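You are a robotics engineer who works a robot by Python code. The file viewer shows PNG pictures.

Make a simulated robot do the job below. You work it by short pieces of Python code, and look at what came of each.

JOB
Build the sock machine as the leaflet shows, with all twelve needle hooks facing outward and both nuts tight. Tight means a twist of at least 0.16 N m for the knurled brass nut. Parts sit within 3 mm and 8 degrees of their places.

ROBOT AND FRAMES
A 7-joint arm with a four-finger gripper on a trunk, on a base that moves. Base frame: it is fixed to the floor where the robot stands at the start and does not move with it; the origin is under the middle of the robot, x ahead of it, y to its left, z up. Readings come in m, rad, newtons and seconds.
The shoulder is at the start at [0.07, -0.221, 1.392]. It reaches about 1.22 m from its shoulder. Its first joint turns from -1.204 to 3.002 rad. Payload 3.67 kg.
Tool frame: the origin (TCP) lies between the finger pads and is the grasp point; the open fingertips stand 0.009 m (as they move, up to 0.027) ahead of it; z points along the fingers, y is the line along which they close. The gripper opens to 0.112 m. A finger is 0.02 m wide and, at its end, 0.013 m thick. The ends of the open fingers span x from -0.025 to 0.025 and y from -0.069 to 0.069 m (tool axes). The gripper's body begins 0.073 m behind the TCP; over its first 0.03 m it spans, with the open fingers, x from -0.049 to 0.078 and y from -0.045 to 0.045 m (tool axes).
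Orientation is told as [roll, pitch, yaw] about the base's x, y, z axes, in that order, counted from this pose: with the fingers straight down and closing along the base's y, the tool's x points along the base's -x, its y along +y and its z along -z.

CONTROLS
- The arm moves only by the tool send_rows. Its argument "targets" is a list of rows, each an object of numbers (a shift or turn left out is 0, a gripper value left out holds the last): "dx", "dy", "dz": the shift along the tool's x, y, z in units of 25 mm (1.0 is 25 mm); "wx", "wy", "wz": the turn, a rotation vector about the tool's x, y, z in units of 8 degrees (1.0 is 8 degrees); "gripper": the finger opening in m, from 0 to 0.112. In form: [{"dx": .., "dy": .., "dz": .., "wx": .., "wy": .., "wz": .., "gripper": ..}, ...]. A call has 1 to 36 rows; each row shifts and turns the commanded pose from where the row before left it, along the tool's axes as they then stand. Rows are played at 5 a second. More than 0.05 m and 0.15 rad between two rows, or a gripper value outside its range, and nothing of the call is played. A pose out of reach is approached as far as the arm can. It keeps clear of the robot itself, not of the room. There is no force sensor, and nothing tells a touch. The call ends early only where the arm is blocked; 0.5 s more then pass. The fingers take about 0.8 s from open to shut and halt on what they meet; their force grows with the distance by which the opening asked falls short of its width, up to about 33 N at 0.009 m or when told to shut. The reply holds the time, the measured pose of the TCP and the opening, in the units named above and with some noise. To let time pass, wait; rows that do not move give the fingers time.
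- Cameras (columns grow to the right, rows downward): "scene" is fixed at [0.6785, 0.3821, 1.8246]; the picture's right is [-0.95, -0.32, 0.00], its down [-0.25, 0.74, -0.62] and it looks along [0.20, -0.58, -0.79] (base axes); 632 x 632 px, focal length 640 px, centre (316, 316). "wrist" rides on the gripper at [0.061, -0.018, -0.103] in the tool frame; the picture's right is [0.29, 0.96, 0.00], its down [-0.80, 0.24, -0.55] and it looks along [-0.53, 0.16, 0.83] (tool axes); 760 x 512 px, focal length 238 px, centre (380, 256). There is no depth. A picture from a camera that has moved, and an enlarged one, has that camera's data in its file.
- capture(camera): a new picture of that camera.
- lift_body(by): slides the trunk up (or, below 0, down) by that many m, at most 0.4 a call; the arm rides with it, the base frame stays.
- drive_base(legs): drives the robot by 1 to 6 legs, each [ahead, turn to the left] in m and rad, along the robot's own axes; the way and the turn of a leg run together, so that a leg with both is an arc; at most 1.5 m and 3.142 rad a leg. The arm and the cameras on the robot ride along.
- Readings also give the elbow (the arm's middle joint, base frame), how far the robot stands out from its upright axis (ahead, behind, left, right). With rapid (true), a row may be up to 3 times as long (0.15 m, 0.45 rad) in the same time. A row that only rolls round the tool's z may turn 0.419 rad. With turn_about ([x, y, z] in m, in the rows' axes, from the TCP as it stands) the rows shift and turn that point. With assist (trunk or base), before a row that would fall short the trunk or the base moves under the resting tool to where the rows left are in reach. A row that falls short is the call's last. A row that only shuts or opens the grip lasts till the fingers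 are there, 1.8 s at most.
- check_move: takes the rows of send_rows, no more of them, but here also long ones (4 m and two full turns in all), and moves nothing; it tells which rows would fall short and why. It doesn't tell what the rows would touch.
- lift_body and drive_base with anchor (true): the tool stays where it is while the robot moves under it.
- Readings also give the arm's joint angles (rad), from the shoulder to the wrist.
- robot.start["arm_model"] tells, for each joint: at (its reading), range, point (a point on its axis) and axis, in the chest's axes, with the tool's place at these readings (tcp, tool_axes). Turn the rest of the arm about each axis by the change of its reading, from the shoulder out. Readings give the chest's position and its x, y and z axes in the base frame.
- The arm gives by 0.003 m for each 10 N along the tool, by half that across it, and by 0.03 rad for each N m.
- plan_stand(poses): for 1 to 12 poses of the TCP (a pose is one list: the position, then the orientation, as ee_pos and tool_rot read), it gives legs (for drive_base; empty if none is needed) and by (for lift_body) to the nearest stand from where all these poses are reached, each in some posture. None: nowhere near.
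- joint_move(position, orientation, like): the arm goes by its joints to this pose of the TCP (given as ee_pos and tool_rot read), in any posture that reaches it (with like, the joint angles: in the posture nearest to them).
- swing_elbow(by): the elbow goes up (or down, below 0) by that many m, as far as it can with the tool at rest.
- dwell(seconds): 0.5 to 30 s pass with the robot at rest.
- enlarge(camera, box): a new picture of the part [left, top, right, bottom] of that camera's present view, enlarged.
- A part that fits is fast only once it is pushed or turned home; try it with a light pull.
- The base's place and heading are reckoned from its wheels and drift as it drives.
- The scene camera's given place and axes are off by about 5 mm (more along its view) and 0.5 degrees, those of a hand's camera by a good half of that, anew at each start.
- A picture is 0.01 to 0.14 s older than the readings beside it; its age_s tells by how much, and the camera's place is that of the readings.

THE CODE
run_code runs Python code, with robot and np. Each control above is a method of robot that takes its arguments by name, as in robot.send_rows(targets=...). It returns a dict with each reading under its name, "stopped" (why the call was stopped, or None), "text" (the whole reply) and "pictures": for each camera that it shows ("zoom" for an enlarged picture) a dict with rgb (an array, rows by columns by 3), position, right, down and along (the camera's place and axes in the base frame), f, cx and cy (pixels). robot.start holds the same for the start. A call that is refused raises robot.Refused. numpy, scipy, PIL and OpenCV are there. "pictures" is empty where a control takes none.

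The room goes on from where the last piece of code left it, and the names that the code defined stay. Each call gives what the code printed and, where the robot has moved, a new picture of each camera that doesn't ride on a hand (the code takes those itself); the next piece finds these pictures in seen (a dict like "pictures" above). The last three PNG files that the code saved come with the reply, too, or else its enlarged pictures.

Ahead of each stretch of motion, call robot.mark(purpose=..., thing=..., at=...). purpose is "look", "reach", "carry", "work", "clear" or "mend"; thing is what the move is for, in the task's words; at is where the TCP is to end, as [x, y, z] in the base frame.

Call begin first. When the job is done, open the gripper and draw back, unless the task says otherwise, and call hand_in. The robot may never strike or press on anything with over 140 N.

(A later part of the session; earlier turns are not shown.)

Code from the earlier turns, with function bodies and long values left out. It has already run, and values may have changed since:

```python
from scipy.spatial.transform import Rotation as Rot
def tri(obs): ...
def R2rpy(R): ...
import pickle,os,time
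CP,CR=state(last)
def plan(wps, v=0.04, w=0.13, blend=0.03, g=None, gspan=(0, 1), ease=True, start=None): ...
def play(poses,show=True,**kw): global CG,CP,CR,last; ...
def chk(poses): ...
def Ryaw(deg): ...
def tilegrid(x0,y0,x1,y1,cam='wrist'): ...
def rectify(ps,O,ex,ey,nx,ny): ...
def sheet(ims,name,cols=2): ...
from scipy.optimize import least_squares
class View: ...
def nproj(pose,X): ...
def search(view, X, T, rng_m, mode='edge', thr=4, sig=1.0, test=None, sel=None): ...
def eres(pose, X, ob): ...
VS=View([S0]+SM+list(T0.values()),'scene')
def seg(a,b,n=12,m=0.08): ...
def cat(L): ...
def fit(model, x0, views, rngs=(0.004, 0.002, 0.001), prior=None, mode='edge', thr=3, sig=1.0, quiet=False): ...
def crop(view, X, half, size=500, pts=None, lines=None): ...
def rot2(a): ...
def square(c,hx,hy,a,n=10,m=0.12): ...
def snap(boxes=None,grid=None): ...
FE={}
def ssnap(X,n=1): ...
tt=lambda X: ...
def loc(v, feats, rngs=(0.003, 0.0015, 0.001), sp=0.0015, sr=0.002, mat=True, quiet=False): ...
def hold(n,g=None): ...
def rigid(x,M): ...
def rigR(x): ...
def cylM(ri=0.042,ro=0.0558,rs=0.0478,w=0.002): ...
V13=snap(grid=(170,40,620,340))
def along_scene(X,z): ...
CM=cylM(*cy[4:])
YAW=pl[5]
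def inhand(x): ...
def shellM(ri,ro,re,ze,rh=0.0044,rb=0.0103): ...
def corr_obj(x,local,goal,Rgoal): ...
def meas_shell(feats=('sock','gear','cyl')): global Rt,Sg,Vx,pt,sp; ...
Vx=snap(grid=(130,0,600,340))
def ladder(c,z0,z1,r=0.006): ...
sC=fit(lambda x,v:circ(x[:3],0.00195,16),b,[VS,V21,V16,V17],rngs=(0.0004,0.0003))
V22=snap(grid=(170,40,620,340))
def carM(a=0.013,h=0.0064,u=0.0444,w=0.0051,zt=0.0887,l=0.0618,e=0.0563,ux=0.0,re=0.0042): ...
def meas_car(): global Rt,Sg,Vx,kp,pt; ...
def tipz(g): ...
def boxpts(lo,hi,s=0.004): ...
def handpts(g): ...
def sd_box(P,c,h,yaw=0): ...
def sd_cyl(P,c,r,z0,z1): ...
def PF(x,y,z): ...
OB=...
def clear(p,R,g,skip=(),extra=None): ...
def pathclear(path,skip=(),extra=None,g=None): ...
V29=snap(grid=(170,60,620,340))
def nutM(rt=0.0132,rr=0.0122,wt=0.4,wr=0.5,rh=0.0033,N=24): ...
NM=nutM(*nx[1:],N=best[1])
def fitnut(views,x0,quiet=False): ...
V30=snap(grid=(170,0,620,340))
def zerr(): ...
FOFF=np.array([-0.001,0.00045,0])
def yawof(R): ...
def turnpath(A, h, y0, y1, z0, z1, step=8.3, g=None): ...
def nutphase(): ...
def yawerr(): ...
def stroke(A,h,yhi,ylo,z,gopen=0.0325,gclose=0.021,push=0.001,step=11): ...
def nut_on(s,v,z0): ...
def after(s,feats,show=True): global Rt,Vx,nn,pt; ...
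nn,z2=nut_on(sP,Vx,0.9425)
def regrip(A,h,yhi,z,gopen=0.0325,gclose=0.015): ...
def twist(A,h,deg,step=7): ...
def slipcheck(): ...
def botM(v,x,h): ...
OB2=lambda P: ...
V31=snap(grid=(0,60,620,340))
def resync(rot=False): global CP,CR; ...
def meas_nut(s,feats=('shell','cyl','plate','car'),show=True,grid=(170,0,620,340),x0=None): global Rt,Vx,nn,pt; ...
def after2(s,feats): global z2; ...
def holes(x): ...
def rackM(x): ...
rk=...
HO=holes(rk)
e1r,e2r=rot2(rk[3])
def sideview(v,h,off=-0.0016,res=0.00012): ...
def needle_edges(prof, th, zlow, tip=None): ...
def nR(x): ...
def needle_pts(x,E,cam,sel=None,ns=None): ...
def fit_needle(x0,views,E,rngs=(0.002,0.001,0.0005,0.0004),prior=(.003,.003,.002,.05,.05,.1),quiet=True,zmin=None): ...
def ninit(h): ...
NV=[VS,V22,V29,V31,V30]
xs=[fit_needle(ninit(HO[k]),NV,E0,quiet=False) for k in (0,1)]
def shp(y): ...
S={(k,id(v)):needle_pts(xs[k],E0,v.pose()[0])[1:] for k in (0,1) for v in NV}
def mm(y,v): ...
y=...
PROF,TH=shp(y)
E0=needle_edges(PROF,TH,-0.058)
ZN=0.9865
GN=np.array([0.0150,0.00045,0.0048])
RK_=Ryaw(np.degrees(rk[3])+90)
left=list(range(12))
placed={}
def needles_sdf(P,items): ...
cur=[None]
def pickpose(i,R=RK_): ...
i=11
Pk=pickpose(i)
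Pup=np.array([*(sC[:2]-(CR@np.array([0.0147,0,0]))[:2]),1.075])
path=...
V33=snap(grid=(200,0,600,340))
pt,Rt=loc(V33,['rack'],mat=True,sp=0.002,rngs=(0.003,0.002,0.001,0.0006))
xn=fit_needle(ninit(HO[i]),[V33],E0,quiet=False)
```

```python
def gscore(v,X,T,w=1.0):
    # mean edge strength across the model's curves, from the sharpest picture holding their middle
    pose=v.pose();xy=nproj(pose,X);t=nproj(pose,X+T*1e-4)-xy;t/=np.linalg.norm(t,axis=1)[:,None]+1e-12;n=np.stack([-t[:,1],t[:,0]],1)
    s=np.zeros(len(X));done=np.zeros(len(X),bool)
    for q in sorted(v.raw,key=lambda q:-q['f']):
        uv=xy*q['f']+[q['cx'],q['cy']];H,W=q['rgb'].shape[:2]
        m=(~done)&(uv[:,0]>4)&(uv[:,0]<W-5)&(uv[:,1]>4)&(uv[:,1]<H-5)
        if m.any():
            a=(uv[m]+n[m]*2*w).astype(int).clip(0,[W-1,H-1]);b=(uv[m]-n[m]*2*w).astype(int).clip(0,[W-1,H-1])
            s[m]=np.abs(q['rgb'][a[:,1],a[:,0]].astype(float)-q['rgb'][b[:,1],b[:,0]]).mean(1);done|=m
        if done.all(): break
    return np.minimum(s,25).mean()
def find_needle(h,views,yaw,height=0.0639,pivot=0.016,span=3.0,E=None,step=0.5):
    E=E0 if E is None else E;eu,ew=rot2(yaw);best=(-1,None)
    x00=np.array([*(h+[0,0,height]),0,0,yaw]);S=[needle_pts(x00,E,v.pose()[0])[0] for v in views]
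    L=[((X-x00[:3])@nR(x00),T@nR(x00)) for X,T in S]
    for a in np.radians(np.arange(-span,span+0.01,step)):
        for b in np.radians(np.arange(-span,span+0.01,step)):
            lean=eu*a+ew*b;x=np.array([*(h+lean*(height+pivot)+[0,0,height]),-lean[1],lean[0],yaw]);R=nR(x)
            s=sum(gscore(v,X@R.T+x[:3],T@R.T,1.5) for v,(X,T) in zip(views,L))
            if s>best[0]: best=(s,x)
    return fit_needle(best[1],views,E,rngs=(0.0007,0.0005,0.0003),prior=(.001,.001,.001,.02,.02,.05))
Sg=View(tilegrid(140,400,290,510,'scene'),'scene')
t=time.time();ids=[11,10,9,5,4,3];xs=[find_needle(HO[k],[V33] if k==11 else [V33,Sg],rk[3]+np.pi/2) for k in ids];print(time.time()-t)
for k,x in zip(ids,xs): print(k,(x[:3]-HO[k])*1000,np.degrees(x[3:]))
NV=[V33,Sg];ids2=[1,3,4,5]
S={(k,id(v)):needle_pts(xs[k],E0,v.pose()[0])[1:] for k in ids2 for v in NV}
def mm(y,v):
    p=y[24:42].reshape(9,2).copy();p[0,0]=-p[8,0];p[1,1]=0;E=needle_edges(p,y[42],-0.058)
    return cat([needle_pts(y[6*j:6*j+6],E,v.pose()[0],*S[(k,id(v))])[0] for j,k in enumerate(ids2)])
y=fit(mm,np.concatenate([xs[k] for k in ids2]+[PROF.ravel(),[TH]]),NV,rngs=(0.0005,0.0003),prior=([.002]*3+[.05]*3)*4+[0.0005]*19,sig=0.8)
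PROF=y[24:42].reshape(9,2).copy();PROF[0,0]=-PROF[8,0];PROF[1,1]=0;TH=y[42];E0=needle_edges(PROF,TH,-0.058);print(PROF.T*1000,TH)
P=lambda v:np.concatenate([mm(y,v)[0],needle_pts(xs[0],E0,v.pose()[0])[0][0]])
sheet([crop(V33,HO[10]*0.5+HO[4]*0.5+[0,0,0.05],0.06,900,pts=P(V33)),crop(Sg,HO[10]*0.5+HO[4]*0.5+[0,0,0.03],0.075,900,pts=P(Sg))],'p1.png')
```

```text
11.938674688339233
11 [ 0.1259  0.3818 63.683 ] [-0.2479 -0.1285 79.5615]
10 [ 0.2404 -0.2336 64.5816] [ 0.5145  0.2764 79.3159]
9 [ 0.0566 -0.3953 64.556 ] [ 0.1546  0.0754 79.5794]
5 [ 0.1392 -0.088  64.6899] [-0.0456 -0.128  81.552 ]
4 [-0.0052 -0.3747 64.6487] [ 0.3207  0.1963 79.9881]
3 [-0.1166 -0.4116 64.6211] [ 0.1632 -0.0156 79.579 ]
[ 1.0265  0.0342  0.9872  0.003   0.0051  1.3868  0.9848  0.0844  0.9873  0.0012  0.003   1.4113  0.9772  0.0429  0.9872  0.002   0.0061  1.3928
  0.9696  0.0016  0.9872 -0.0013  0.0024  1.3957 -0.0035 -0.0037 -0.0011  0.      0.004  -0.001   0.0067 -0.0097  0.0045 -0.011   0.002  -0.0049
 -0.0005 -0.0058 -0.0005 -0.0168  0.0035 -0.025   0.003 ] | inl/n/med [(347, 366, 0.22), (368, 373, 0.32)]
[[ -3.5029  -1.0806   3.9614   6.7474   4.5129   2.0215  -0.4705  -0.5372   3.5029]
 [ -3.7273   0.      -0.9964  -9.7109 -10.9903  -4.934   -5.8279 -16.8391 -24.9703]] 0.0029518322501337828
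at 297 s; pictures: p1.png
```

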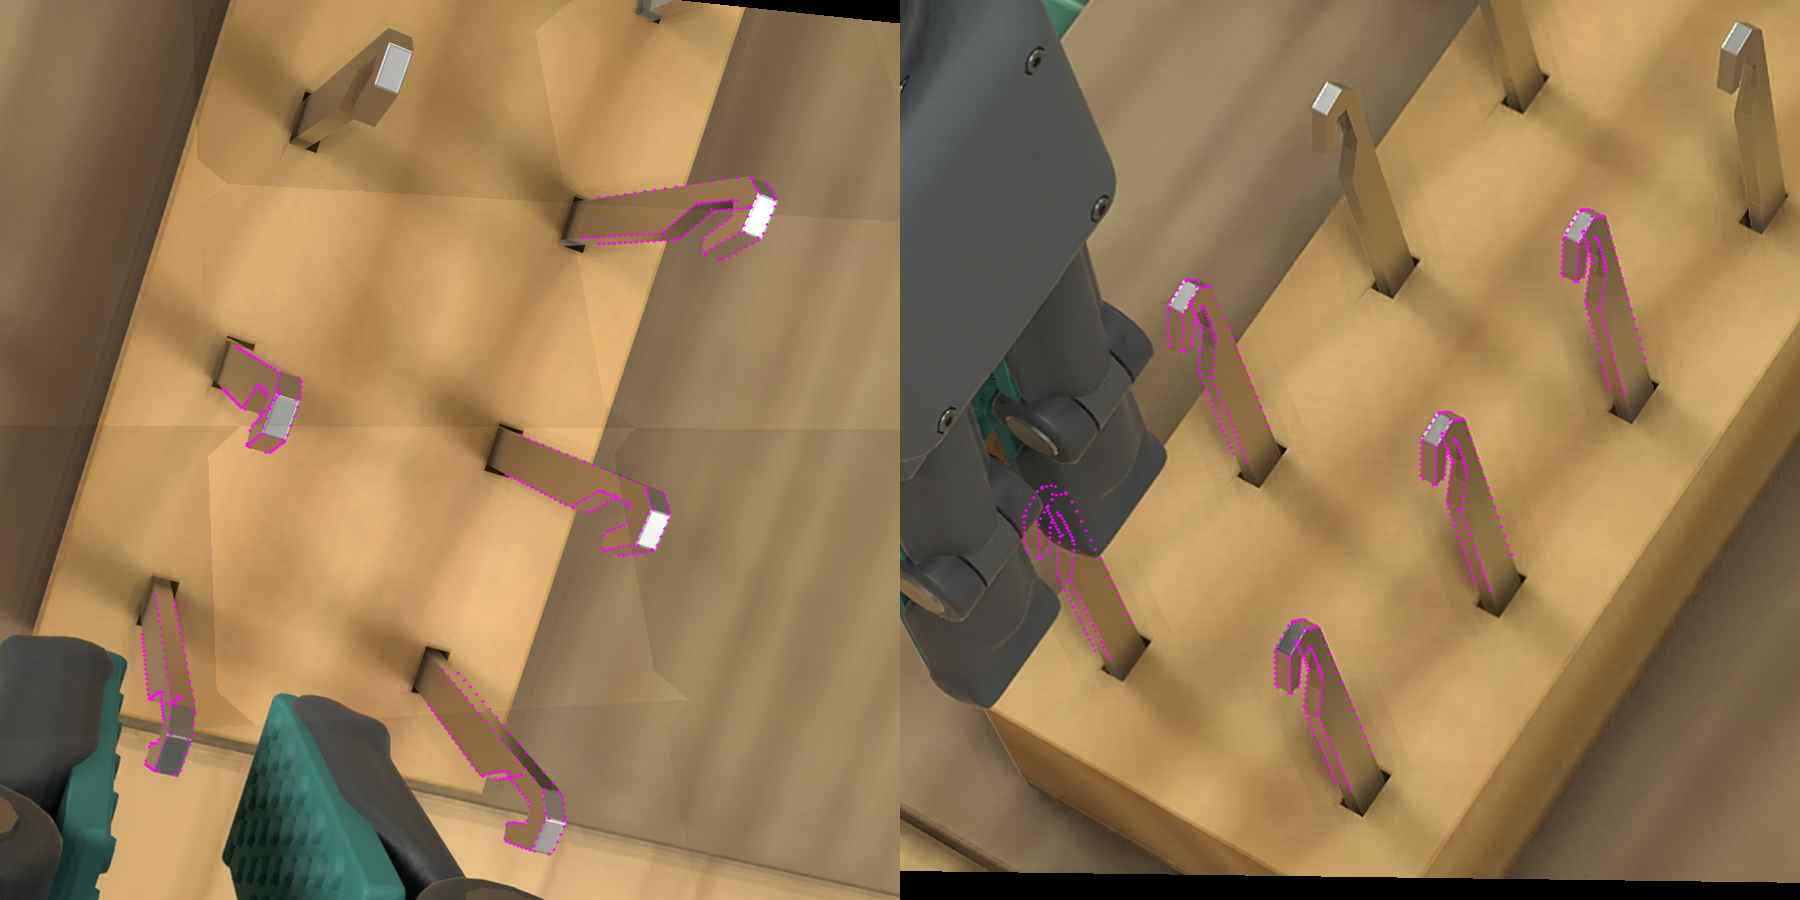

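```python
ZN=0.9872;xn=xs[0].copy();xn[2]=ZN
d=tt(np.array([*(0.5*xn[:2]+0.5*HO[11][:2]),ZN]))/1000-GN;print(d)
play(plan([(CP+Rt@(d*[1,1,0.3]),CR),(CP+Rt@d,CR)],v=0.012,blend=0.004),show=False)
play(hold(1,0.0)+hold(1))
robot.mark(purpose='carry',thing='needle',at=list(PF(0.037,0,1.047)))
play(plan([(CP+[0,0,0.075],CR)],v=0.02))
V34=snap(grid=(200,0,600,340));pt,Rt=loc(V34,['rack'],mat=True,sp=0.002,rngs=(0.003,0.002,0.001,0.0006))
Sg=ssnap(pt+[0,0,-0.05])
x0=np.array([*(pt+Rt@GN),0,0,rk[3]+np.pi/2])
xh=fit_needle(x0,[V34,Sg],needle_edges(PROF,TH,-0.085),quiet=False);print(tt(xh[:3]),np.degrees(xh[3:]))
lad=np.array([xh[:3]+nR(xh)@[0.0,s*0.005,-z] for z in np.arange(0.08,0.106,0.005) for s in (1,-1)])
sheet([crop(V34,xh[:3]-[0,0,0.05],0.025,800,pts=needle_pts(xh,E0,V34.pose()[0])[0][0]),crop(Sg,xh[:3]-[0,0,0.075],0.03,800,pts=np.concatenate([lad,needle_pts(xh,E0,Sg.pose()[0])[0][0]]))],'p1.png')
```

```text
[-0.0028  0.0016  0.0317]
t 299.0 p [1.0356 0.0925 0.9923] err mm [ 0.6536  0.2511 -1.3047] rot err deg [-0.0257  0.1794 -0.0235] gap 0.0031 q [1.742, 0.23, 1.0, 1.707, -1.454, -1.03, 0.003] trunk [-0.84, 0.0]
t 300.5 p [1.0355 0.0906 1.0679] err mm [ 0.5536 -1.6489 -0.7047] rot err deg [-0.0257  0.1794 -0.0235] gap 0.0031 q [1.824, 0.265, 1.059, 1.749, -1.382, -1.103, -0.016] trunk [-0.84, 0.0]
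loc d [-0.7075 -2.8057  0.199  -0.9598  1.2193  0.2838] [('rack', 77, 93)] mat 0 
tool [1.0369 0.0895 1.0665] minus cmd mm [ 1.987  -2.7383 -2.1527] rot deg [-0.0621  0.1753  0.0115]
[ 1.0329  0.0759  1.0579 -0.0156 -0.0091  1.3928] | inl/n/med [(31, 40, 0.54), (25, 26, 0.3)]
[14.0832  1.562   8.5712] [-0.8912 -0.5209 79.802 ]
at 300 s; pictures: scene, p1.png
```

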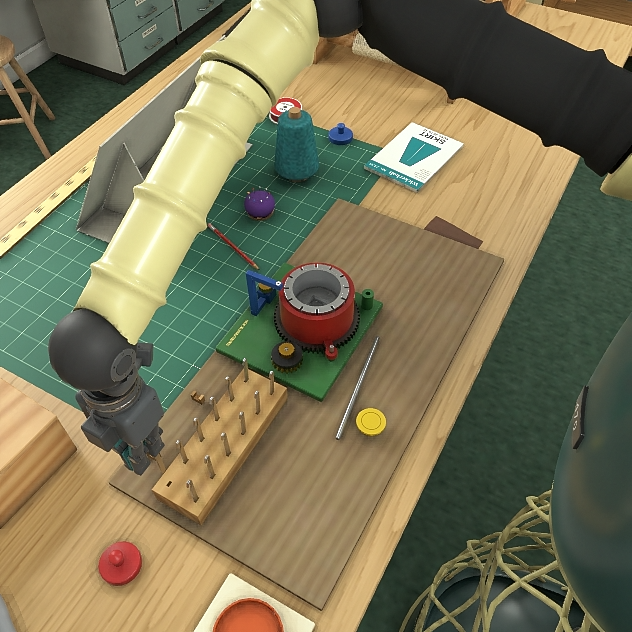

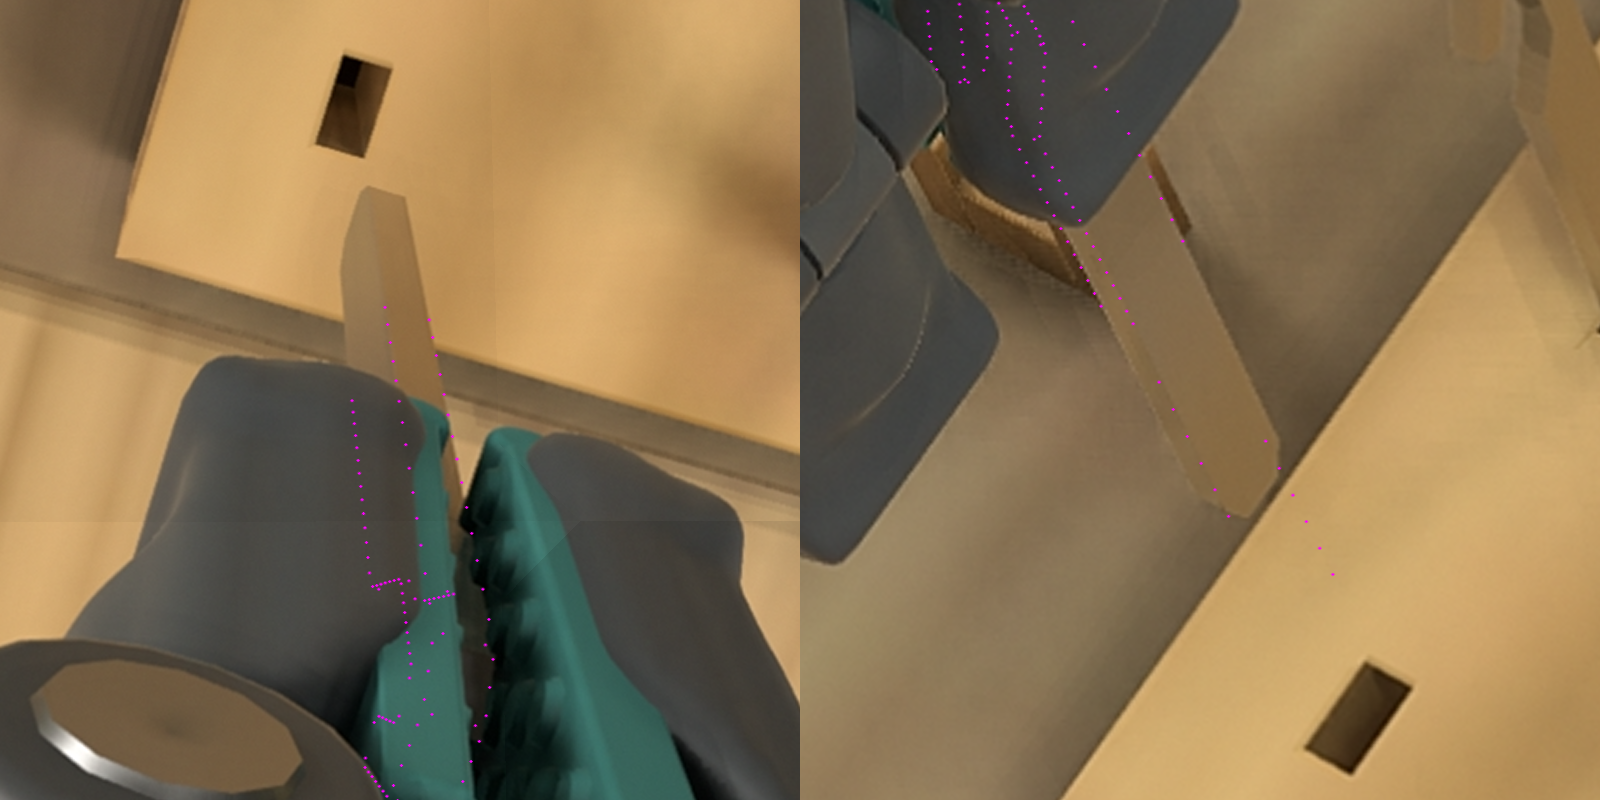

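```python
def foot_edges(a=0.0015,c=0.003,top=0.045,w=0.0035,th=0.00295):
    poly=[np.array(p) for p in [(-w,top),(-w,c),(-a,0),(a,0),(w,c),(w,top)]][::-1];E=[];N=[]
    for i in range(5):
        d=poly[i+1]-poly[i];d=d/np.linalg.norm(d);N.append(np.array([-d[1],0,d[0]]))
    for i in range(5):
        for s in (1,-1): E.append(([poly[i][0],s*th/2,poly[i][1]],[poly[i+1][0],s*th/2,poly[i+1][1]],N[i],np.array([0,s,0.])))
    for i in range(1,5): E.append(([poly[i][0],-th/2,poly[i][1]],[poly[i][0],th/2,poly[i][1]],N[i-1],N[i]))
    return E
cw=crop(V34,xh[:3]-[0,0,0.05],0.025,800);cs_=crop(Sg,xh[:3]-[0,0,0.075],0.03,800)
Xc,e=tri([(cw,405,197),(cs_,478,440)]);print(Xc,e,tt(Xc))
eu,ew=rot2(rk[3]+np.pi/2)
f0=np.array([*(Xc+eu*0.0035-ew*0.0015-[0,0,0.003]),0,0,rk[3]+np.pi/2]);EF=foot_edges()
S={id(v):needle_pts(f0,EF,v.pose()[0])[1:] for v in (V34,Sg)}
y=fit(lambda y,v:needle_pts(y[:6],foot_edges(y[6],y[7]),v.pose()[0],*S[id(v)])[0],[*f0,0.0015,0.003],[V34,Sg],rngs=(0.001,0.0006,0.0004),prior=[.002]*3+[.03,.03,.01,.002,.002],sig=0.8)
EF=foot_edges(y[6],y[7]);xf=y[:6];print(tt(xf[:3]),np.degrees(xf[3:]),np.degrees(R2rpy(Rt)))
sheet([crop(v,xf[:3]+[0,0,0.012],0.015,700,pts=needle_pts(xf,EF,v.pose()[0])[0][0]) for v in (V34,Sg)],'p1.png')
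```

```text
[1.0313 0.0721 0.9693] [0.0001, 0.0001] [17.9558  2.2095 97.1505]
[1.0334 0.0753 0.9652 0.0121 0.0033 1.3812 0.002  0.0046] | inl/n/med [(33, 33, 0.15), (34, 34, 0.29)]
[ 14.4921   0.6772 101.2905] [ 0.6929  0.1893 79.1391] [ 0.1614  0.0924 79.7335]
at 300 s; pictures: p1.png
```

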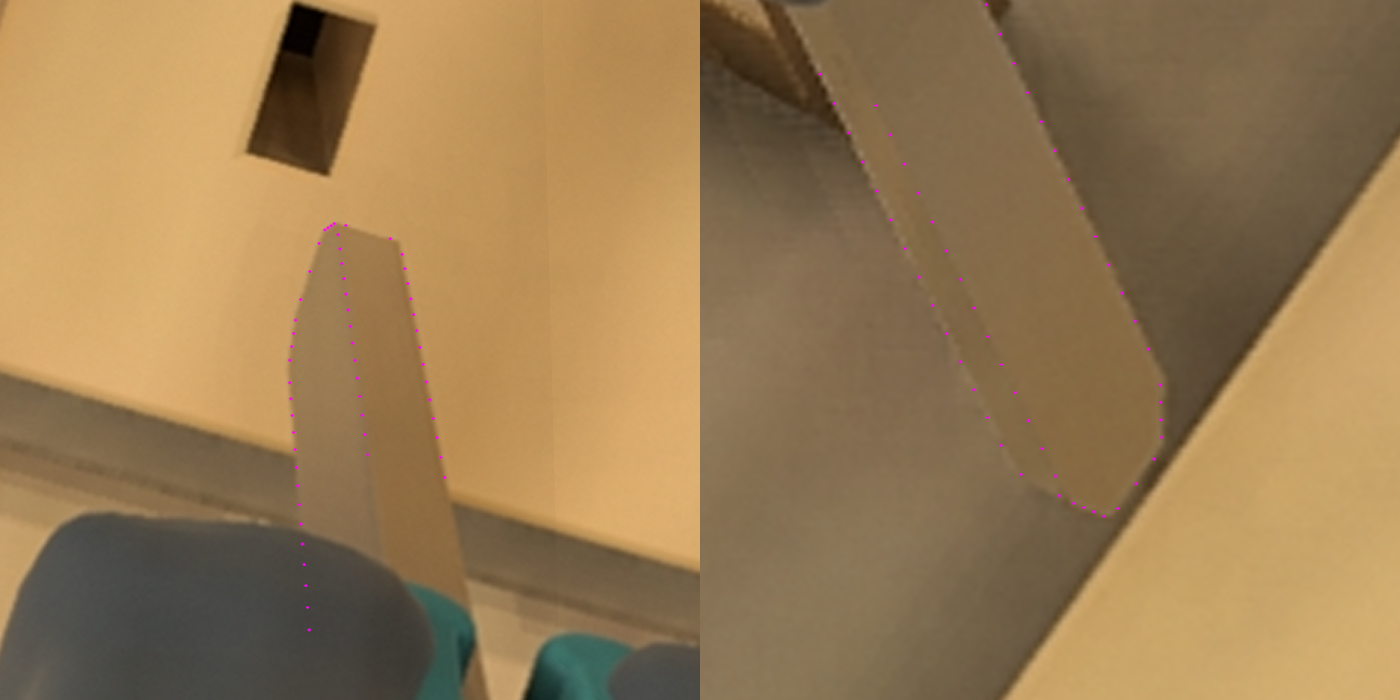

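```python
RS_=0.0522
def slot(k,c=None):
    c=FE['cyl']['x'] if c is None else c;a=c[5]+np.radians(30*k);e,t=rot2(a)
    return c[:3]+e*RS_,a
HF=[tt(xf[:3])/1000,Rt.T@nR(xf)]   # foot pose in the tool frame
def foot_world():
    R=Rt@HF[1];z=R[:,2];rx,ry=-z[1],z[0];Rz=Rot.from_rotvec([rx,ry,0]).as_matrix().T@R
    return np.array([*(pt+Rt@HF[0]),rx,ry,np.arctan2(Rz[1,0],Rz[0,0])])
def slotpose(k,h):
    s,a=slot(k);R=Rot.from_rotvec([0,0,a]).as_matrix()@HF[1].T
    return s+[0,0,h]-R@(HF[0]-FOFF),R
def yawpath(wps,**kw): return plan(wps,**kw)
def footpts(): return np.array([HF[0]+HF[1]@[u,0,z] for u in (-0.0035,0.0035) for z in np.linspace(0,0.07,12)])
def carry_needle(k,y_from,y_to,zc=1.165):
    Pn,Rn=slotpose(k,0.005)
    # unwrapped heading from y_from to y_to, spread over the way
    P0=CP.copy();A=np.array([P0[0],P0[1],1.125]);B=np.array([Pn[0],Pn[1],zc]);M1=A*0.6+B*0.4;M1[2]=zc;M2=A*0.25+B*0.75;M2[2]=zc
    f=lambda u:Ryaw(y_from+(y_to-y_from)*u)
    wps=[(A,f(0.08)),(M1,f(0.45)),(M2,f(0.75)),(B,Rn),(Pn+[0,0,0.025],Rn)]
    path=plan(wps,v=0.042,w=0.2,blend=0.03)
    path=path[:-1]+plan([(path[-1][0],Rn),(Pn,Rn)],v=0.012,start=path[-2][:2],blend=0.005)
    return path
def meas_slot(k,show=False,scene=True):
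    global pt,Rt,Vx,Sg,xf,cyl
    Vx=snap(grid=(240,40,560,300));pt,Rt=loc(Vx,['cyl','shell','gear','plate','sock'],quiet=True)
    c=FE['cyl']['x']
    y=fit(lambda y,v:rigid([y[0],y[1],c[2],c[3],c[4],y[2]],CM),[c[0],c[1],c[5]],[Vx],rngs=(0.001,0.0005,0.0003),prior=[.001,.001,.02],quiet=True)
    cyl=np.array([y[0],y[1],c[2],c[3],c[4],y[2]])
    x0=foot_world();eu=nR(x0)[:,0];ew=nR(x0)[:,1]
    def mk(y): return np.array([*(x0[:3]+eu*y[0]+ew*y[1]+[0,0,y[2]]),x0[3]-eu[1]*y[3],x0[4]+eu[0]*y[3],x0[5]])
    S=needle_pts(x0,EF,Vx.pose()[0])[1:]
    y=fit(lambda y,v:needle_pts(mk(y),EF,v.pose()[0],*S)[0],[0,0,0,0],[Vx],rngs=(0.0012,0.0006,0.0003),prior=[.002,.0005,.0003,.01],sig=0.8,quiet=True)
    xf=mk(y);s,a=slot(k,cyl);e,t=rot2(a);d=xf[:3]-s
    X,T=needle_pts(xf,EF,Vx.pose()[0],*S)[0];ob=search(Vx,X,T,0.0003,sig=0.8);ni=int((np.abs(eres(Vx.pose(),X,ob))<1).sum())
    print(f'slot {k}: radial {d@e*1000:.2f} tangential {d@t*1000:.2f} height {d[2]*1000:.1f} | yaw {np.degrees((xf[5]-a+np.pi)%(2*np.pi)-np.pi):.2f} tilt {np.degrees(xf[3:5])} | foot shift {y[:3]*1000} inl {ni}/{len(X)} | cyl {(cyl[:2]-c[:2])*1000} {np.degrees(cyl[5]-c[5]):.2f}')
    if show:
        P=np.concatenate([X,rigid(cyl,CM)[0]]);ims=[crop(Vx,s,0.016,640,pts=P)]
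        if scene: Sg=ssnap(s);ims.append(crop(Sg,s+[0,0,0.01],0.035,640,pts=P))
        sheet(ims,'p1.png')
    return d,e,t
k=0;left.remove(11);cur[0]=None;resync()
path=carry_needle(k,79.7,-10.25);chk(path);pathclear(path,extra=footpts(),g=0.003)
play(path,rapid=True)
d,e,t=meas_slot(k,True)
```

```text
18 every row is in reach
Traceback (most recent call last):
  File "code104", line 43, in <module>
    path=carry_needle(k,79.7,-10.25);chk(path);pathclear(path,extra=footpts(),g=0.003)
                                               ~~~~~~~~~^^^^^^^^^^^^^^^^^^^^^^^^^^^^^^
  File "code72", line 6, in pathclear
    out.append(clear(p,R,max(gg,0.003),skip,extra))
               ~~~~~^^^^^^^^^^^^^^^^^^^^^^^^^^^^^^
  File "code71", line 42, in clear
    d={n:f(P).min() for n,f in OB.items() if n not in skip};n=min(d,key=d.get);return d[n],n
         ~^^^
  File "code88", line 5, in <lambda>
    OB['carrier']=lambda P:np.min([sd_box(P,k[:3]+kR@[0,0,-0.0116],[0.013,0.013,0.0116],k[5]),sd_box(P,k[:3]+kR@[0.0005,0.0449,0.033],[0.005,0.005,0.056],k[5]),sd_box(P,k[:3]+kR@[-0.028,0.0449,0.084],[0.034,0.005,0.005],k[5])],0)
                                            ~^^^^
TypeError: 'int' object is not subscriptable
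at 300 s; pictures: scene
```

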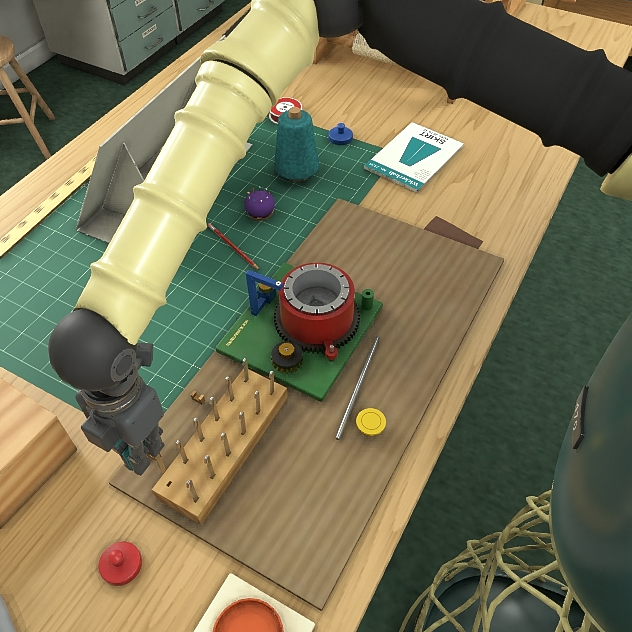

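```python
KX=FE['car']['x'].copy();KR=rigR(KX)
OB['carrier']=lambda P:np.min([sd_box(P,KX[:3]+KR@[0,0,-0.0116],[0.013,0.013,0.0116],KX[5]),sd_box(P,KX[:3]+KR@[0.0005,0.0449,0.033],[0.005,0.005,0.056],KX[5]),sd_box(P,KX[:3]+KR@[-0.028,0.0449,0.084],[0.034,0.005,0.005],KX[5])],0)
def carry_needle(k,y_from,y_to,zc=1.165):
    Pn,Rn=slotpose(k,0.005)
    P0=CP.copy();A=np.array([P0[0],P0[1],1.125]);B=np.array([Pn[0],Pn[1],zc]);M1=A*0.65+B*0.35;M1[2]=zc;M2=A*0.3+B*0.7;M2[2]=zc
    f=lambda u:Ryaw(y_from+(y_to-y_from)*u)
    wps=[(A,f(0.0)),(M1,f(0.35)),(M2,f(0.7)),(B,Rn),(Pn+[0,0,0.025],Rn)]
    path=plan(wps,v=0.042,w=0.14,blend=0.03)
    path=path[:-1]+plan([(path[-1][0],Rn),(Pn,Rn)],v=0.012,start=path[-2][:2],blend=0.005)
    return path
path=carry_needle(0,79.7,-10.25);chk(path);pathclear(path,extra=footpts(),g=0.003)
play(path)
d,e,t=meas_slot(0,True)
```

```text
19 every row is in reach
min clearance mm 4.7 shell row 18 of 19
t 304.8 p [ 1.0006 -0.3167  1.0971] err mm [ 0.9547  1.2379 -0.6949] rot err deg [-0.0033  0.1212  0.1452] gap 0.0031 q [2.105, 0.958, 0.731, 2.016, -1.436, -1.112, 1.059] trunk [-0.84, 0.0]
slot 0: radial 1.40 tangential -0.04 height 2.9 | yaw 0.15 tilt [0.1294 0.0794] | foot shift [-0.0401  0.0342 -0.0124] inl 44/55 | cyl [-0.0015 -0.0239] 0.17
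at 305 s; pictures: scene, p1.png
```

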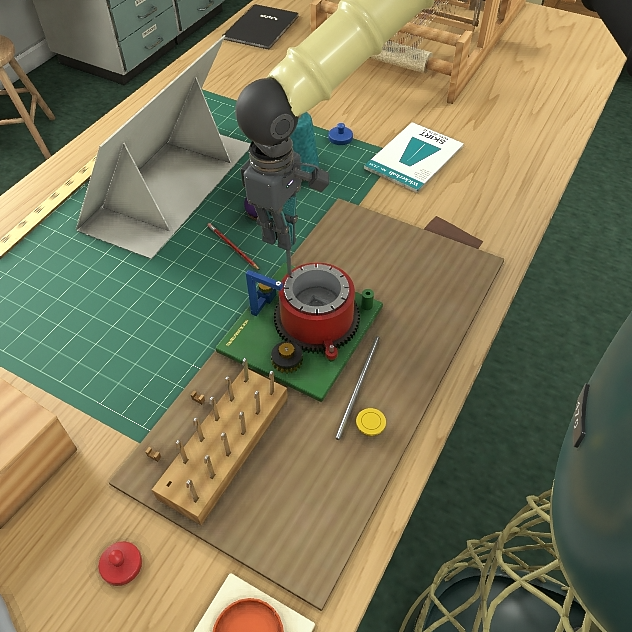

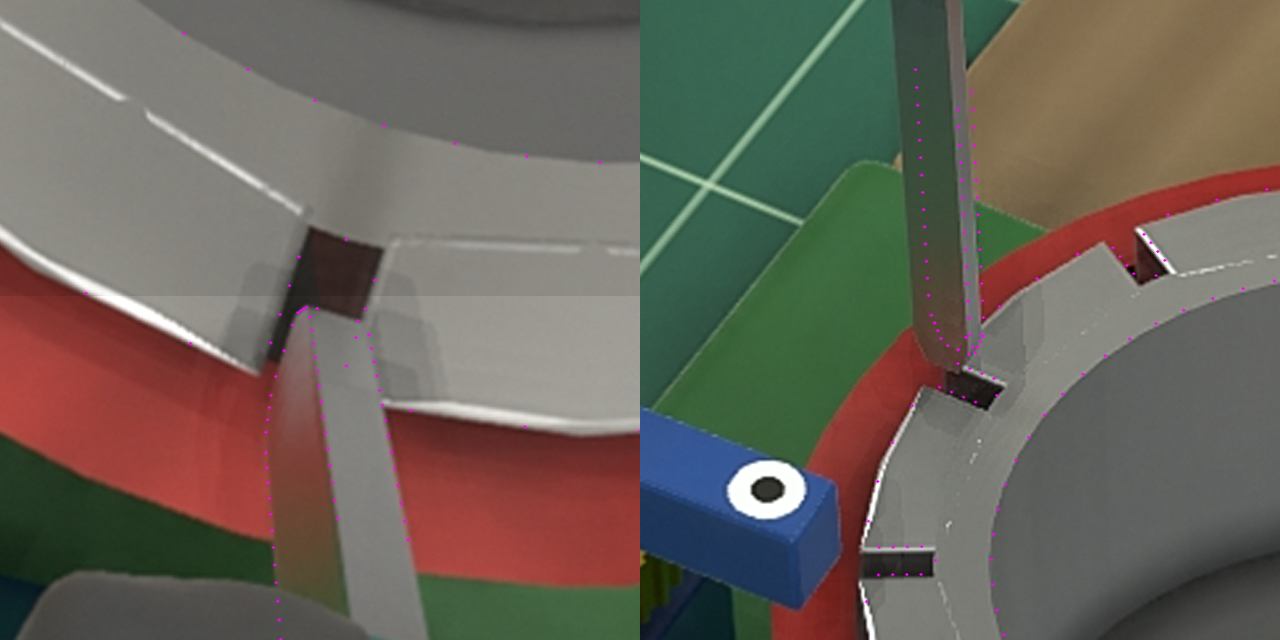

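```python
import inspect
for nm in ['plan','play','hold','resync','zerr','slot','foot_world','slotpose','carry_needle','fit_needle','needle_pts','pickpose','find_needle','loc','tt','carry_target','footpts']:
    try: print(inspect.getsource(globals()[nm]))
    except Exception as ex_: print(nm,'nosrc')
d,e,t=meas_slot(0,show=True)
```

```text
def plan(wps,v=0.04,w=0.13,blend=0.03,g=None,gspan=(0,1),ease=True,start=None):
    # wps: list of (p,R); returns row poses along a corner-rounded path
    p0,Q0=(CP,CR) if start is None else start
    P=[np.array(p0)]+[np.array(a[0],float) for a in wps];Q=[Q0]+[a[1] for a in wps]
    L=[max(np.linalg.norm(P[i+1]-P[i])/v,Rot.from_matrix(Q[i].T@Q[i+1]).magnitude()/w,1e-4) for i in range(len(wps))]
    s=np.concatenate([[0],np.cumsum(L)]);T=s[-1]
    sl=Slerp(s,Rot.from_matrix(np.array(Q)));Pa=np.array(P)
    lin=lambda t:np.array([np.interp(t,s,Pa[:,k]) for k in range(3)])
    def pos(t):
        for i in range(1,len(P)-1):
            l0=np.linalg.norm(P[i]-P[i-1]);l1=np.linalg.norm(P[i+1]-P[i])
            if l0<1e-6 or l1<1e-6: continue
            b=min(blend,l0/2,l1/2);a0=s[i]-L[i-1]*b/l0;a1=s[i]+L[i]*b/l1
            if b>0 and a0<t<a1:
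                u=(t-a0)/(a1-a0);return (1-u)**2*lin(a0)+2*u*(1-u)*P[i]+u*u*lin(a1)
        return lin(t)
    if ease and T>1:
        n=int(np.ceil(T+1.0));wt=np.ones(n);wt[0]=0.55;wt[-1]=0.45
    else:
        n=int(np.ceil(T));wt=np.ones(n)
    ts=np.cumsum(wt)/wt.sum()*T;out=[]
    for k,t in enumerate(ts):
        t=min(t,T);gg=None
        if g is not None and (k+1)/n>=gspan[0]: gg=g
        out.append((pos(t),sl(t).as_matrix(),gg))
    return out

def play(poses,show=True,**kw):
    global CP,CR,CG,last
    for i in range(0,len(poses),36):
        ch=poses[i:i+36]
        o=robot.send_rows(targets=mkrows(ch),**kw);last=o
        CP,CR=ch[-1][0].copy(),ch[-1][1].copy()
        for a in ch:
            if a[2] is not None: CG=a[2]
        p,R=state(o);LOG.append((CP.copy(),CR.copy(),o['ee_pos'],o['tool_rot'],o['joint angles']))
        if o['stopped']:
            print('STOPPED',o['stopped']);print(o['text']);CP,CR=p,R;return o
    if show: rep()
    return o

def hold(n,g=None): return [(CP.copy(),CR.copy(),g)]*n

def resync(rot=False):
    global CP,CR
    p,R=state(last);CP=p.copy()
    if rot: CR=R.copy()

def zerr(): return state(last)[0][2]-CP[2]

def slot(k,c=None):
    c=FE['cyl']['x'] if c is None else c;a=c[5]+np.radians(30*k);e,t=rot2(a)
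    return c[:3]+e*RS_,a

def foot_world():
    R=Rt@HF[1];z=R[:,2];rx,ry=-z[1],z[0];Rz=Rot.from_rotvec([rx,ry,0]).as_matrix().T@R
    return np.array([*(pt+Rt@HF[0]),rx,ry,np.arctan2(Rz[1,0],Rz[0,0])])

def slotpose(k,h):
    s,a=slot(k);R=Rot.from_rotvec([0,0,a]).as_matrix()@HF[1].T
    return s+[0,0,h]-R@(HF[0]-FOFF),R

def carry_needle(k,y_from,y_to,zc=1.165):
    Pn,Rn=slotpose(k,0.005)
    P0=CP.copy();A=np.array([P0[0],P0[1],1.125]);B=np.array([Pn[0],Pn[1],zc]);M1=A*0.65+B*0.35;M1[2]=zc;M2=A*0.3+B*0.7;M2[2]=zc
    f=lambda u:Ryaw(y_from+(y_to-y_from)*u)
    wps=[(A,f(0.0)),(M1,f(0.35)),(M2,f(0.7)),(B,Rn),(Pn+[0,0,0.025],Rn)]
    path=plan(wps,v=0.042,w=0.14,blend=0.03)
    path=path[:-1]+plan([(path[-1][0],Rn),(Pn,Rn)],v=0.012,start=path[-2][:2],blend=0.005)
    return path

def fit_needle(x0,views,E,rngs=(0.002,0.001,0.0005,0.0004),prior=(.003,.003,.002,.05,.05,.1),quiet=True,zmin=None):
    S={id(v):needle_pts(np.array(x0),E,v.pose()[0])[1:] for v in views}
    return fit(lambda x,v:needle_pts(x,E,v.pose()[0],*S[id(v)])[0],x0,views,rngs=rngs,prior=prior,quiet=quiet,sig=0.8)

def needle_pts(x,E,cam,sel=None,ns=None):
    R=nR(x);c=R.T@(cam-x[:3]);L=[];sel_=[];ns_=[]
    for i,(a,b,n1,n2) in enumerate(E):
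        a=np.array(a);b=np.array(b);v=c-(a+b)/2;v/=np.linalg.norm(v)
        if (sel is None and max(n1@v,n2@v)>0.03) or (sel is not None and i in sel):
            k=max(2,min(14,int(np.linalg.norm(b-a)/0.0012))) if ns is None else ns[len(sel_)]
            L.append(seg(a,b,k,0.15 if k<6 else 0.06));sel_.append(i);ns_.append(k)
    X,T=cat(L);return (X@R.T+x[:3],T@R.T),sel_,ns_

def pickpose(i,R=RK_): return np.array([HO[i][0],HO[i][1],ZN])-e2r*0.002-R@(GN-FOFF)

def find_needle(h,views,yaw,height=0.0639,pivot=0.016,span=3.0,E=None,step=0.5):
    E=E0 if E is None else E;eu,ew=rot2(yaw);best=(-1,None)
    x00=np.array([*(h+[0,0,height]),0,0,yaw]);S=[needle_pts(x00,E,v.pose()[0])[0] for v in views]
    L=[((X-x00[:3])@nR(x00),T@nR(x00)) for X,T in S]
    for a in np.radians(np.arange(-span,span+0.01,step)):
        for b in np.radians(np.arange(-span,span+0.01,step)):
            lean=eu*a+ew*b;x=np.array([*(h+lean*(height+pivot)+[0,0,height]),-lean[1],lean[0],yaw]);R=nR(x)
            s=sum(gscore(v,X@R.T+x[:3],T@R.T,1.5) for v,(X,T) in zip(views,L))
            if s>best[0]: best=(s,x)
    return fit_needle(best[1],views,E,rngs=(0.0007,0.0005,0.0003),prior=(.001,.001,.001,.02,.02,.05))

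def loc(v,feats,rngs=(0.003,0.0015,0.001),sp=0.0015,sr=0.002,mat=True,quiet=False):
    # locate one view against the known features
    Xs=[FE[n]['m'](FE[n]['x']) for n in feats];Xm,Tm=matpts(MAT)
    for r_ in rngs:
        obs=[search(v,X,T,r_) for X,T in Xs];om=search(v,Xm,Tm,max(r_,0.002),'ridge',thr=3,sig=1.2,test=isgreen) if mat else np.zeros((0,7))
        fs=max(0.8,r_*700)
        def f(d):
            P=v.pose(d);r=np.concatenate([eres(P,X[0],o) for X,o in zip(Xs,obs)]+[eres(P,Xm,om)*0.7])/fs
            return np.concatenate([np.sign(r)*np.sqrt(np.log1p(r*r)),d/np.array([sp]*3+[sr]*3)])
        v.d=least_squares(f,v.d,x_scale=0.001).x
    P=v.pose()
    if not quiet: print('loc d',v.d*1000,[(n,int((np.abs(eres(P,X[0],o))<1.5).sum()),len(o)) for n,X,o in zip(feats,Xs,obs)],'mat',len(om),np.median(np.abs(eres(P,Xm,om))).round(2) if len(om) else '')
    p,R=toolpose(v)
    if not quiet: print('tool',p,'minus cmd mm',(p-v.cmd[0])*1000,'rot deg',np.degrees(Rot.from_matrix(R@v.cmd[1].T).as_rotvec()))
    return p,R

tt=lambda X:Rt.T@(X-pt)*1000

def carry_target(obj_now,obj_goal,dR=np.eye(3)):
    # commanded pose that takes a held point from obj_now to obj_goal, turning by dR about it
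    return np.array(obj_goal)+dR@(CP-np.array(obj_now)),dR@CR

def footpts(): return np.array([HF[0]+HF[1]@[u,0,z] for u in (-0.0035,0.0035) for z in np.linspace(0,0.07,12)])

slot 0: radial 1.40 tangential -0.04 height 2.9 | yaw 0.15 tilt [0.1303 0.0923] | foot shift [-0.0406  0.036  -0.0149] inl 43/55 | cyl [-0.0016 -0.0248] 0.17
at 305 s; pictures: p1.png
```

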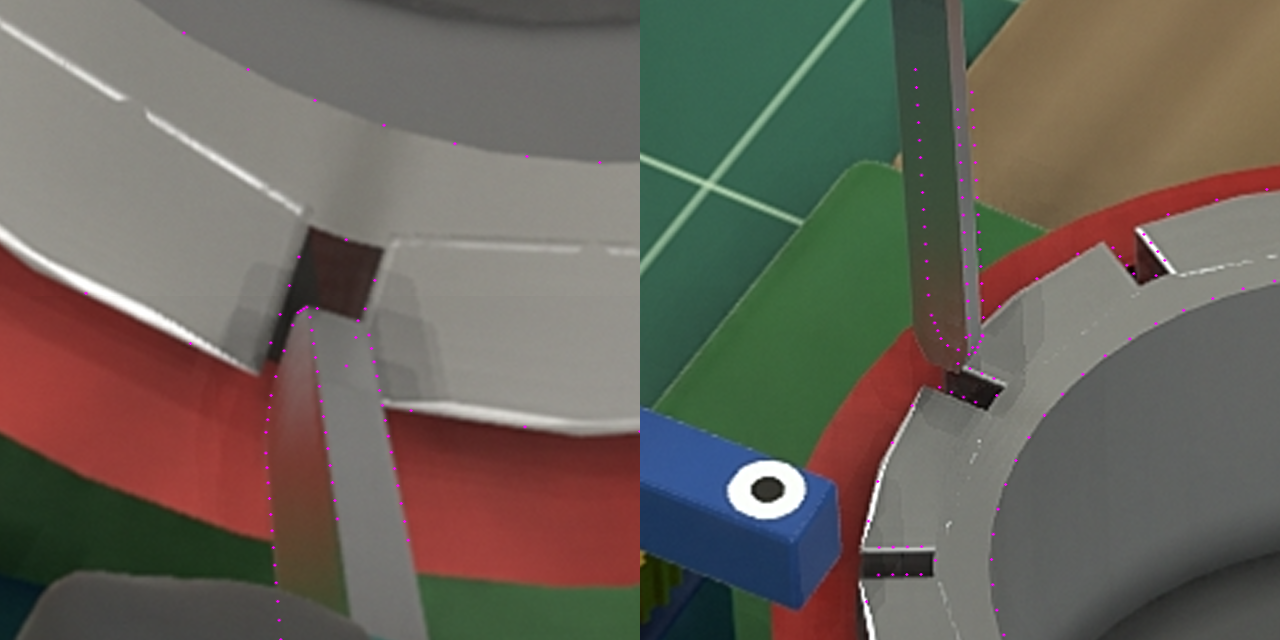

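```python
print([ (np.round(a,4),np.round(b,4)) for a,b,_,_ in EF])
s,a=slot(0)
Sg=ssnap(s+[0,0,0.0],2)
d0=Sg.d.copy()
def locs(v,feats,rngs=(0.002,0.001,0.0006)):
    Xs=[FE[n]['m'](FE[n]['x']) for n in feats];d0=v.d.copy()
    for r_ in rngs:
        obs=[search(v,X,T,r_) for X,T in Xs]
        def f(d):
            P=v.pose(d);r=np.concatenate([eres(P,X[0],o) for X,o in zip(Xs,obs)])/0.8
            return np.concatenate([np.sign(r)*np.sqrt(np.log1p(r*r)),(d-d0)/np.array([0.0003]*3+[0.0003]*3)])
        v.d=least_squares(f,v.d,x_scale=0.001).x
    return (v.d-d0)*1000
print(locs(Sg,['cyl','shell']))
x0=xf.copy()
S={id(v):needle_pts(x0,EF,v.pose()[0])[1:] for v in (Vx,Sg)}
cam=Vx.pose()[0];ray=x0[:3]-cam;ray/=np.linalg.norm(ray)
for lam in (0,0.001,0.002,0.003):
    x=x0.copy();x[:3]+=ray*lam
    x=fit(lambda x,v:needle_pts(x,EF,v.pose()[0],*S[id(v)])[0],x,[Vx,Sg],rngs=(0.0008,0.0005,0.0003),prior=(.002,.002,.002,.02,.02,.02),sig=0.8)
    print(lam,tt(x[:3]),(x[:3]-s)@e*1000,(x[:3]-s)@t*1000,(x[2]-s[2])*1000,np.degrees(x[3:5]))
P=needle_pts(x,EF,Sg.pose()[0])[0][0]
sheet([crop(Vx,s,0.016,640,pts=needle_pts(x,EF,Vx.pose()[0])[0][0]),crop(Sg,s+[0,0,0.01],0.025,640,pts=np.concatenate([P,rigid(cyl,CM)[0]]))],'p1.png')
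```

```text
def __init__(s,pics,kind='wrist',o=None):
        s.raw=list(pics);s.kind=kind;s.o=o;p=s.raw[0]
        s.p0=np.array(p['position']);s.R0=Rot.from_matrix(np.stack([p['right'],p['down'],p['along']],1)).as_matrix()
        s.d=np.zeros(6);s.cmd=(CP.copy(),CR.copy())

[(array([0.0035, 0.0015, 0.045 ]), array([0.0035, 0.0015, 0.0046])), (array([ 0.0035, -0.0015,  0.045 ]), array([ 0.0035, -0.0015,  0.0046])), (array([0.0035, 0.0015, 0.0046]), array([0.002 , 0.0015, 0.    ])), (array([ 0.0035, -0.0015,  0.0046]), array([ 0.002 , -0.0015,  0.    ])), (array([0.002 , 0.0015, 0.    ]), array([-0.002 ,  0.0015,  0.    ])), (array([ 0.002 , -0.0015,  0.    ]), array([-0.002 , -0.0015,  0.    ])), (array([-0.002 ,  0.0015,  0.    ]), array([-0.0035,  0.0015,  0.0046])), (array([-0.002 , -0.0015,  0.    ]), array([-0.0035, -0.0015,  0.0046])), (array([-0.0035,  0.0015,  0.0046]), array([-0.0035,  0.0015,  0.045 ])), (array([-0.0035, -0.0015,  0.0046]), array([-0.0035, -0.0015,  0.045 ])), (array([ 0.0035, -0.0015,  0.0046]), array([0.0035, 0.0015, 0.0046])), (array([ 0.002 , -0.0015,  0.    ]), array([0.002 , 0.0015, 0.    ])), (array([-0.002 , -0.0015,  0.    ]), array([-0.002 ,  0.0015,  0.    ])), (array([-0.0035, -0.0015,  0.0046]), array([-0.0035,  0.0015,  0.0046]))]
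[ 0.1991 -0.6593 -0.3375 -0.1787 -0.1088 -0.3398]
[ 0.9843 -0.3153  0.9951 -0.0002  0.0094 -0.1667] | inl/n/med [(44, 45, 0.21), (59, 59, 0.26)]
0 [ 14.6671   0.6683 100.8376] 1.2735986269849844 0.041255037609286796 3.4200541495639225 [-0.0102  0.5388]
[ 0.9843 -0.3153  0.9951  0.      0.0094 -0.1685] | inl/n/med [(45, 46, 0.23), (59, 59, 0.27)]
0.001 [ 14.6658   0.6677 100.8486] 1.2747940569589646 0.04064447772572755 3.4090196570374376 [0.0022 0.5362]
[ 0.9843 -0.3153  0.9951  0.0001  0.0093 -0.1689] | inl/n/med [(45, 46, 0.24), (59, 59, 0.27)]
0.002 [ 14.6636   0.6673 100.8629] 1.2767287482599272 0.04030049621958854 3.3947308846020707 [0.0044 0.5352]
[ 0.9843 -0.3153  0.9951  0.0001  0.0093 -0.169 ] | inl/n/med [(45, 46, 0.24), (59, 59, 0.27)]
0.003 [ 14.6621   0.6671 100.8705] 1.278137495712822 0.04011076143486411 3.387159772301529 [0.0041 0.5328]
at 305 s; pictures: p1.png
```

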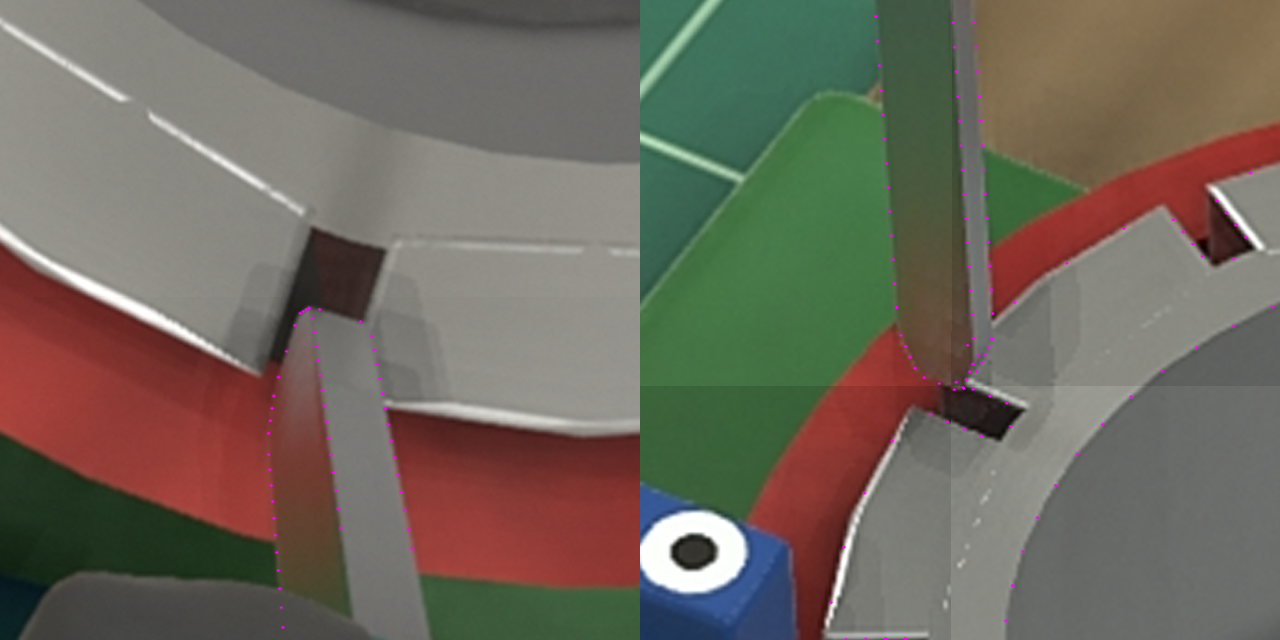

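```python
HF[0]=tt(x[:3])/1000
d=x[:3]-s
P1=CP-e*(d@e)-t*(d@t)
robot.mark(purpose='carry',thing='needle',at=list(P1+[0,0,-0.047]))
z0=zerr()
play([(P1+[0,0,-0.001],CR,None),(P1+[0,0,-0.004],CR,None),(P1+[0,0,-0.008],CR,None),(P1+[0,0,-0.012],CR,None)])
print('zerr',z0*1000,zerr()*1000)
Vx=snap(grid=(240,40,560,300));pt,Rt=loc(Vx,['cyl','shell','gear','plate','sock'],quiet=True)
xw=foot_world();print(xw, (xw[:3]-s)@e*1000,(xw[:3]-s)@t*1000,(xw[2]-s[2])*1000)
Sg=ssnap(s,1)
sheet([crop(Vx,s,0.016,640,pts=needle_pts(xw,EF,Vx.pose()[0])[0][0]),crop(Sg,s+[0,0,0.01],0.035,640)],'p1.png')
```

```text
t 306.0 p [ 0.9984 -0.3173  1.085 ] err mm [ 0.0201  0.4537 -0.7949] rot err deg [-0.0033  0.1212  0.1452] gap 0.0031 q [2.086, 0.96, 0.733, 2.014, -1.452, -1.101, 1.065] trunk [-0.84, 0.0]
zerr -0.6949201091994706 -0.7949201091994595
[ 0.9831 -0.3154  0.9833  0.0027  0.0014 -0.1737] 0.07272391725743345 -0.24255552467519334 -8.394216121594411
at 306 s; pictures: scene, p1.png
```

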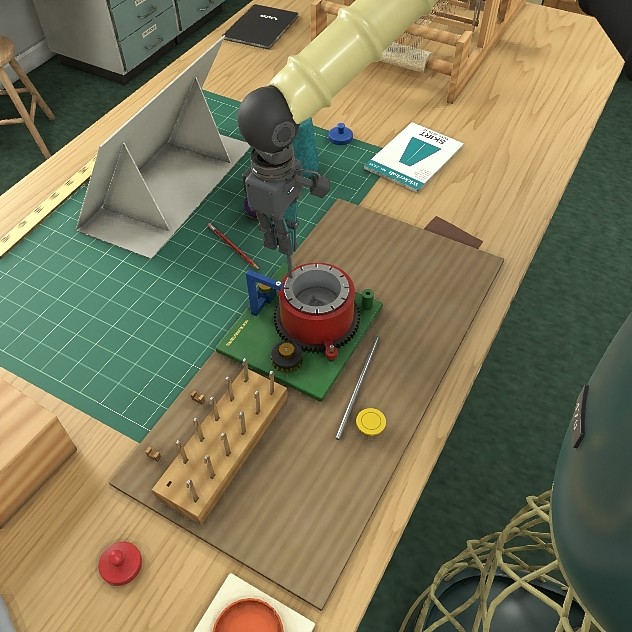

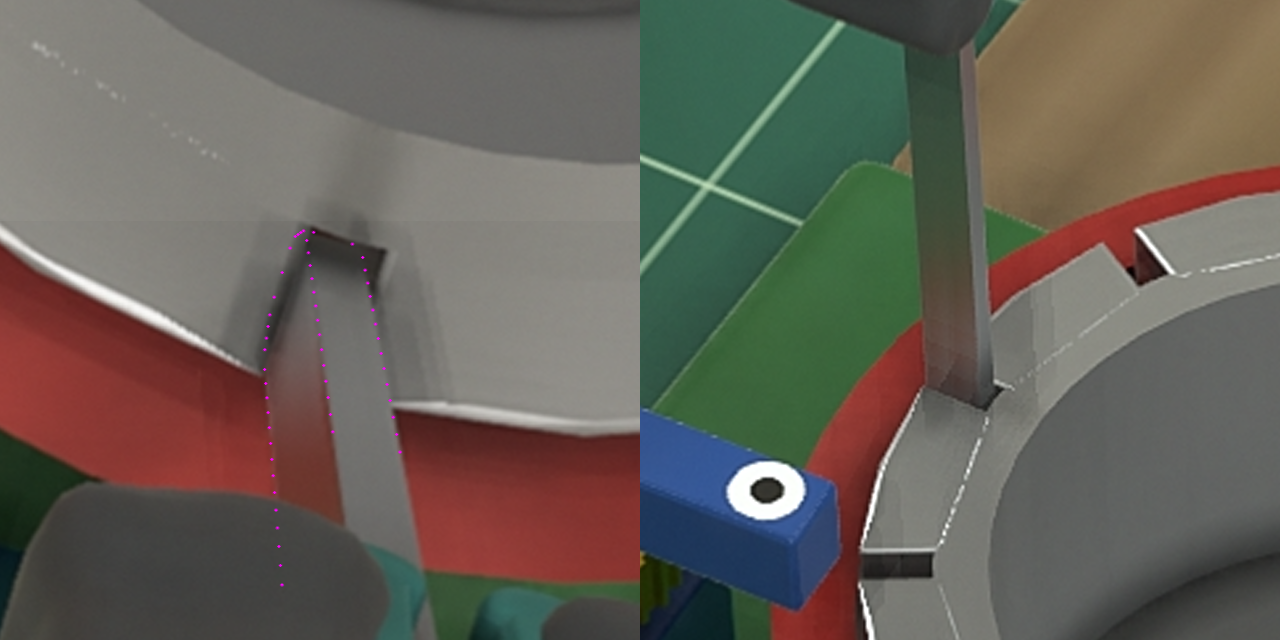

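```python
robot.mark(purpose='work',thing='needle',at=list(CP+[0,0,-0.038]))
zf=xw[2];zc0=CP[2];z0=zerr()
play(plan([(CP+[0,0,0.9470-zf],CR)],v=0.012))
print('foot cmd',zf+CP[2]-zc0,'zerr',(zerr()-z0)*1000)
while zerr()-z0<0.0009 and zf+CP[2]-zc0>0.934:
    play([(CP+[0,0,-0.002],CR,None)])
    print('foot cmd',zf+CP[2]-zc0,'zerr',(zerr()-z0)*1000)
Vx=snap(grid=(240,40,560,300));pt,Rt=loc(Vx,['cyl','shell','gear','plate','sock'],quiet=True)
xw=foot_world();print(xw, (xw[:3]-s)@e*1000,(xw[:3]-s)@t*1000,(xw[2]-s[2])*1000)
Sg=ssnap(s+[0,0,0.02],1)
sheet([crop(Vx,s,0.03,640),crop(Sg,s+[0,0,0.02],0.045,640)],'p1.png')
```

```text
t 307.5 p [ 0.9997 -0.3168  1.0491] err mm [ 1.3201  0.9537 -0.3763] rot err deg [-0.0033  0.1212  0.1452] gap 0.0031 q [2.035, 0.942, 0.717, 2.0, -1.489, -1.051, 1.08] trunk [-0.84, 0.0]
foot cmd 0.9470000000000001 zerr 0.4186086464736949
t 307.9 p [ 0.9999 -0.3163  1.0486] err mm [1.5201 1.4537 1.1237] rot err deg [-0.0129  0.0647  0.2597] gap 0.0031 q [2.035, 0.941, 0.717, 1.998, -1.491, -1.051, 1.082] trunk [-0.84, 0.0]
foot cmd 0.9449999999999998 zerr 1.9186086464737517
[ 0.9835 -0.315   0.9467  0.0018  0.0008 -0.1737] 0.3895713521664179 0.2116788043686327 -45.033172361112484
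at 308 s; pictures: scene, p1.png
```

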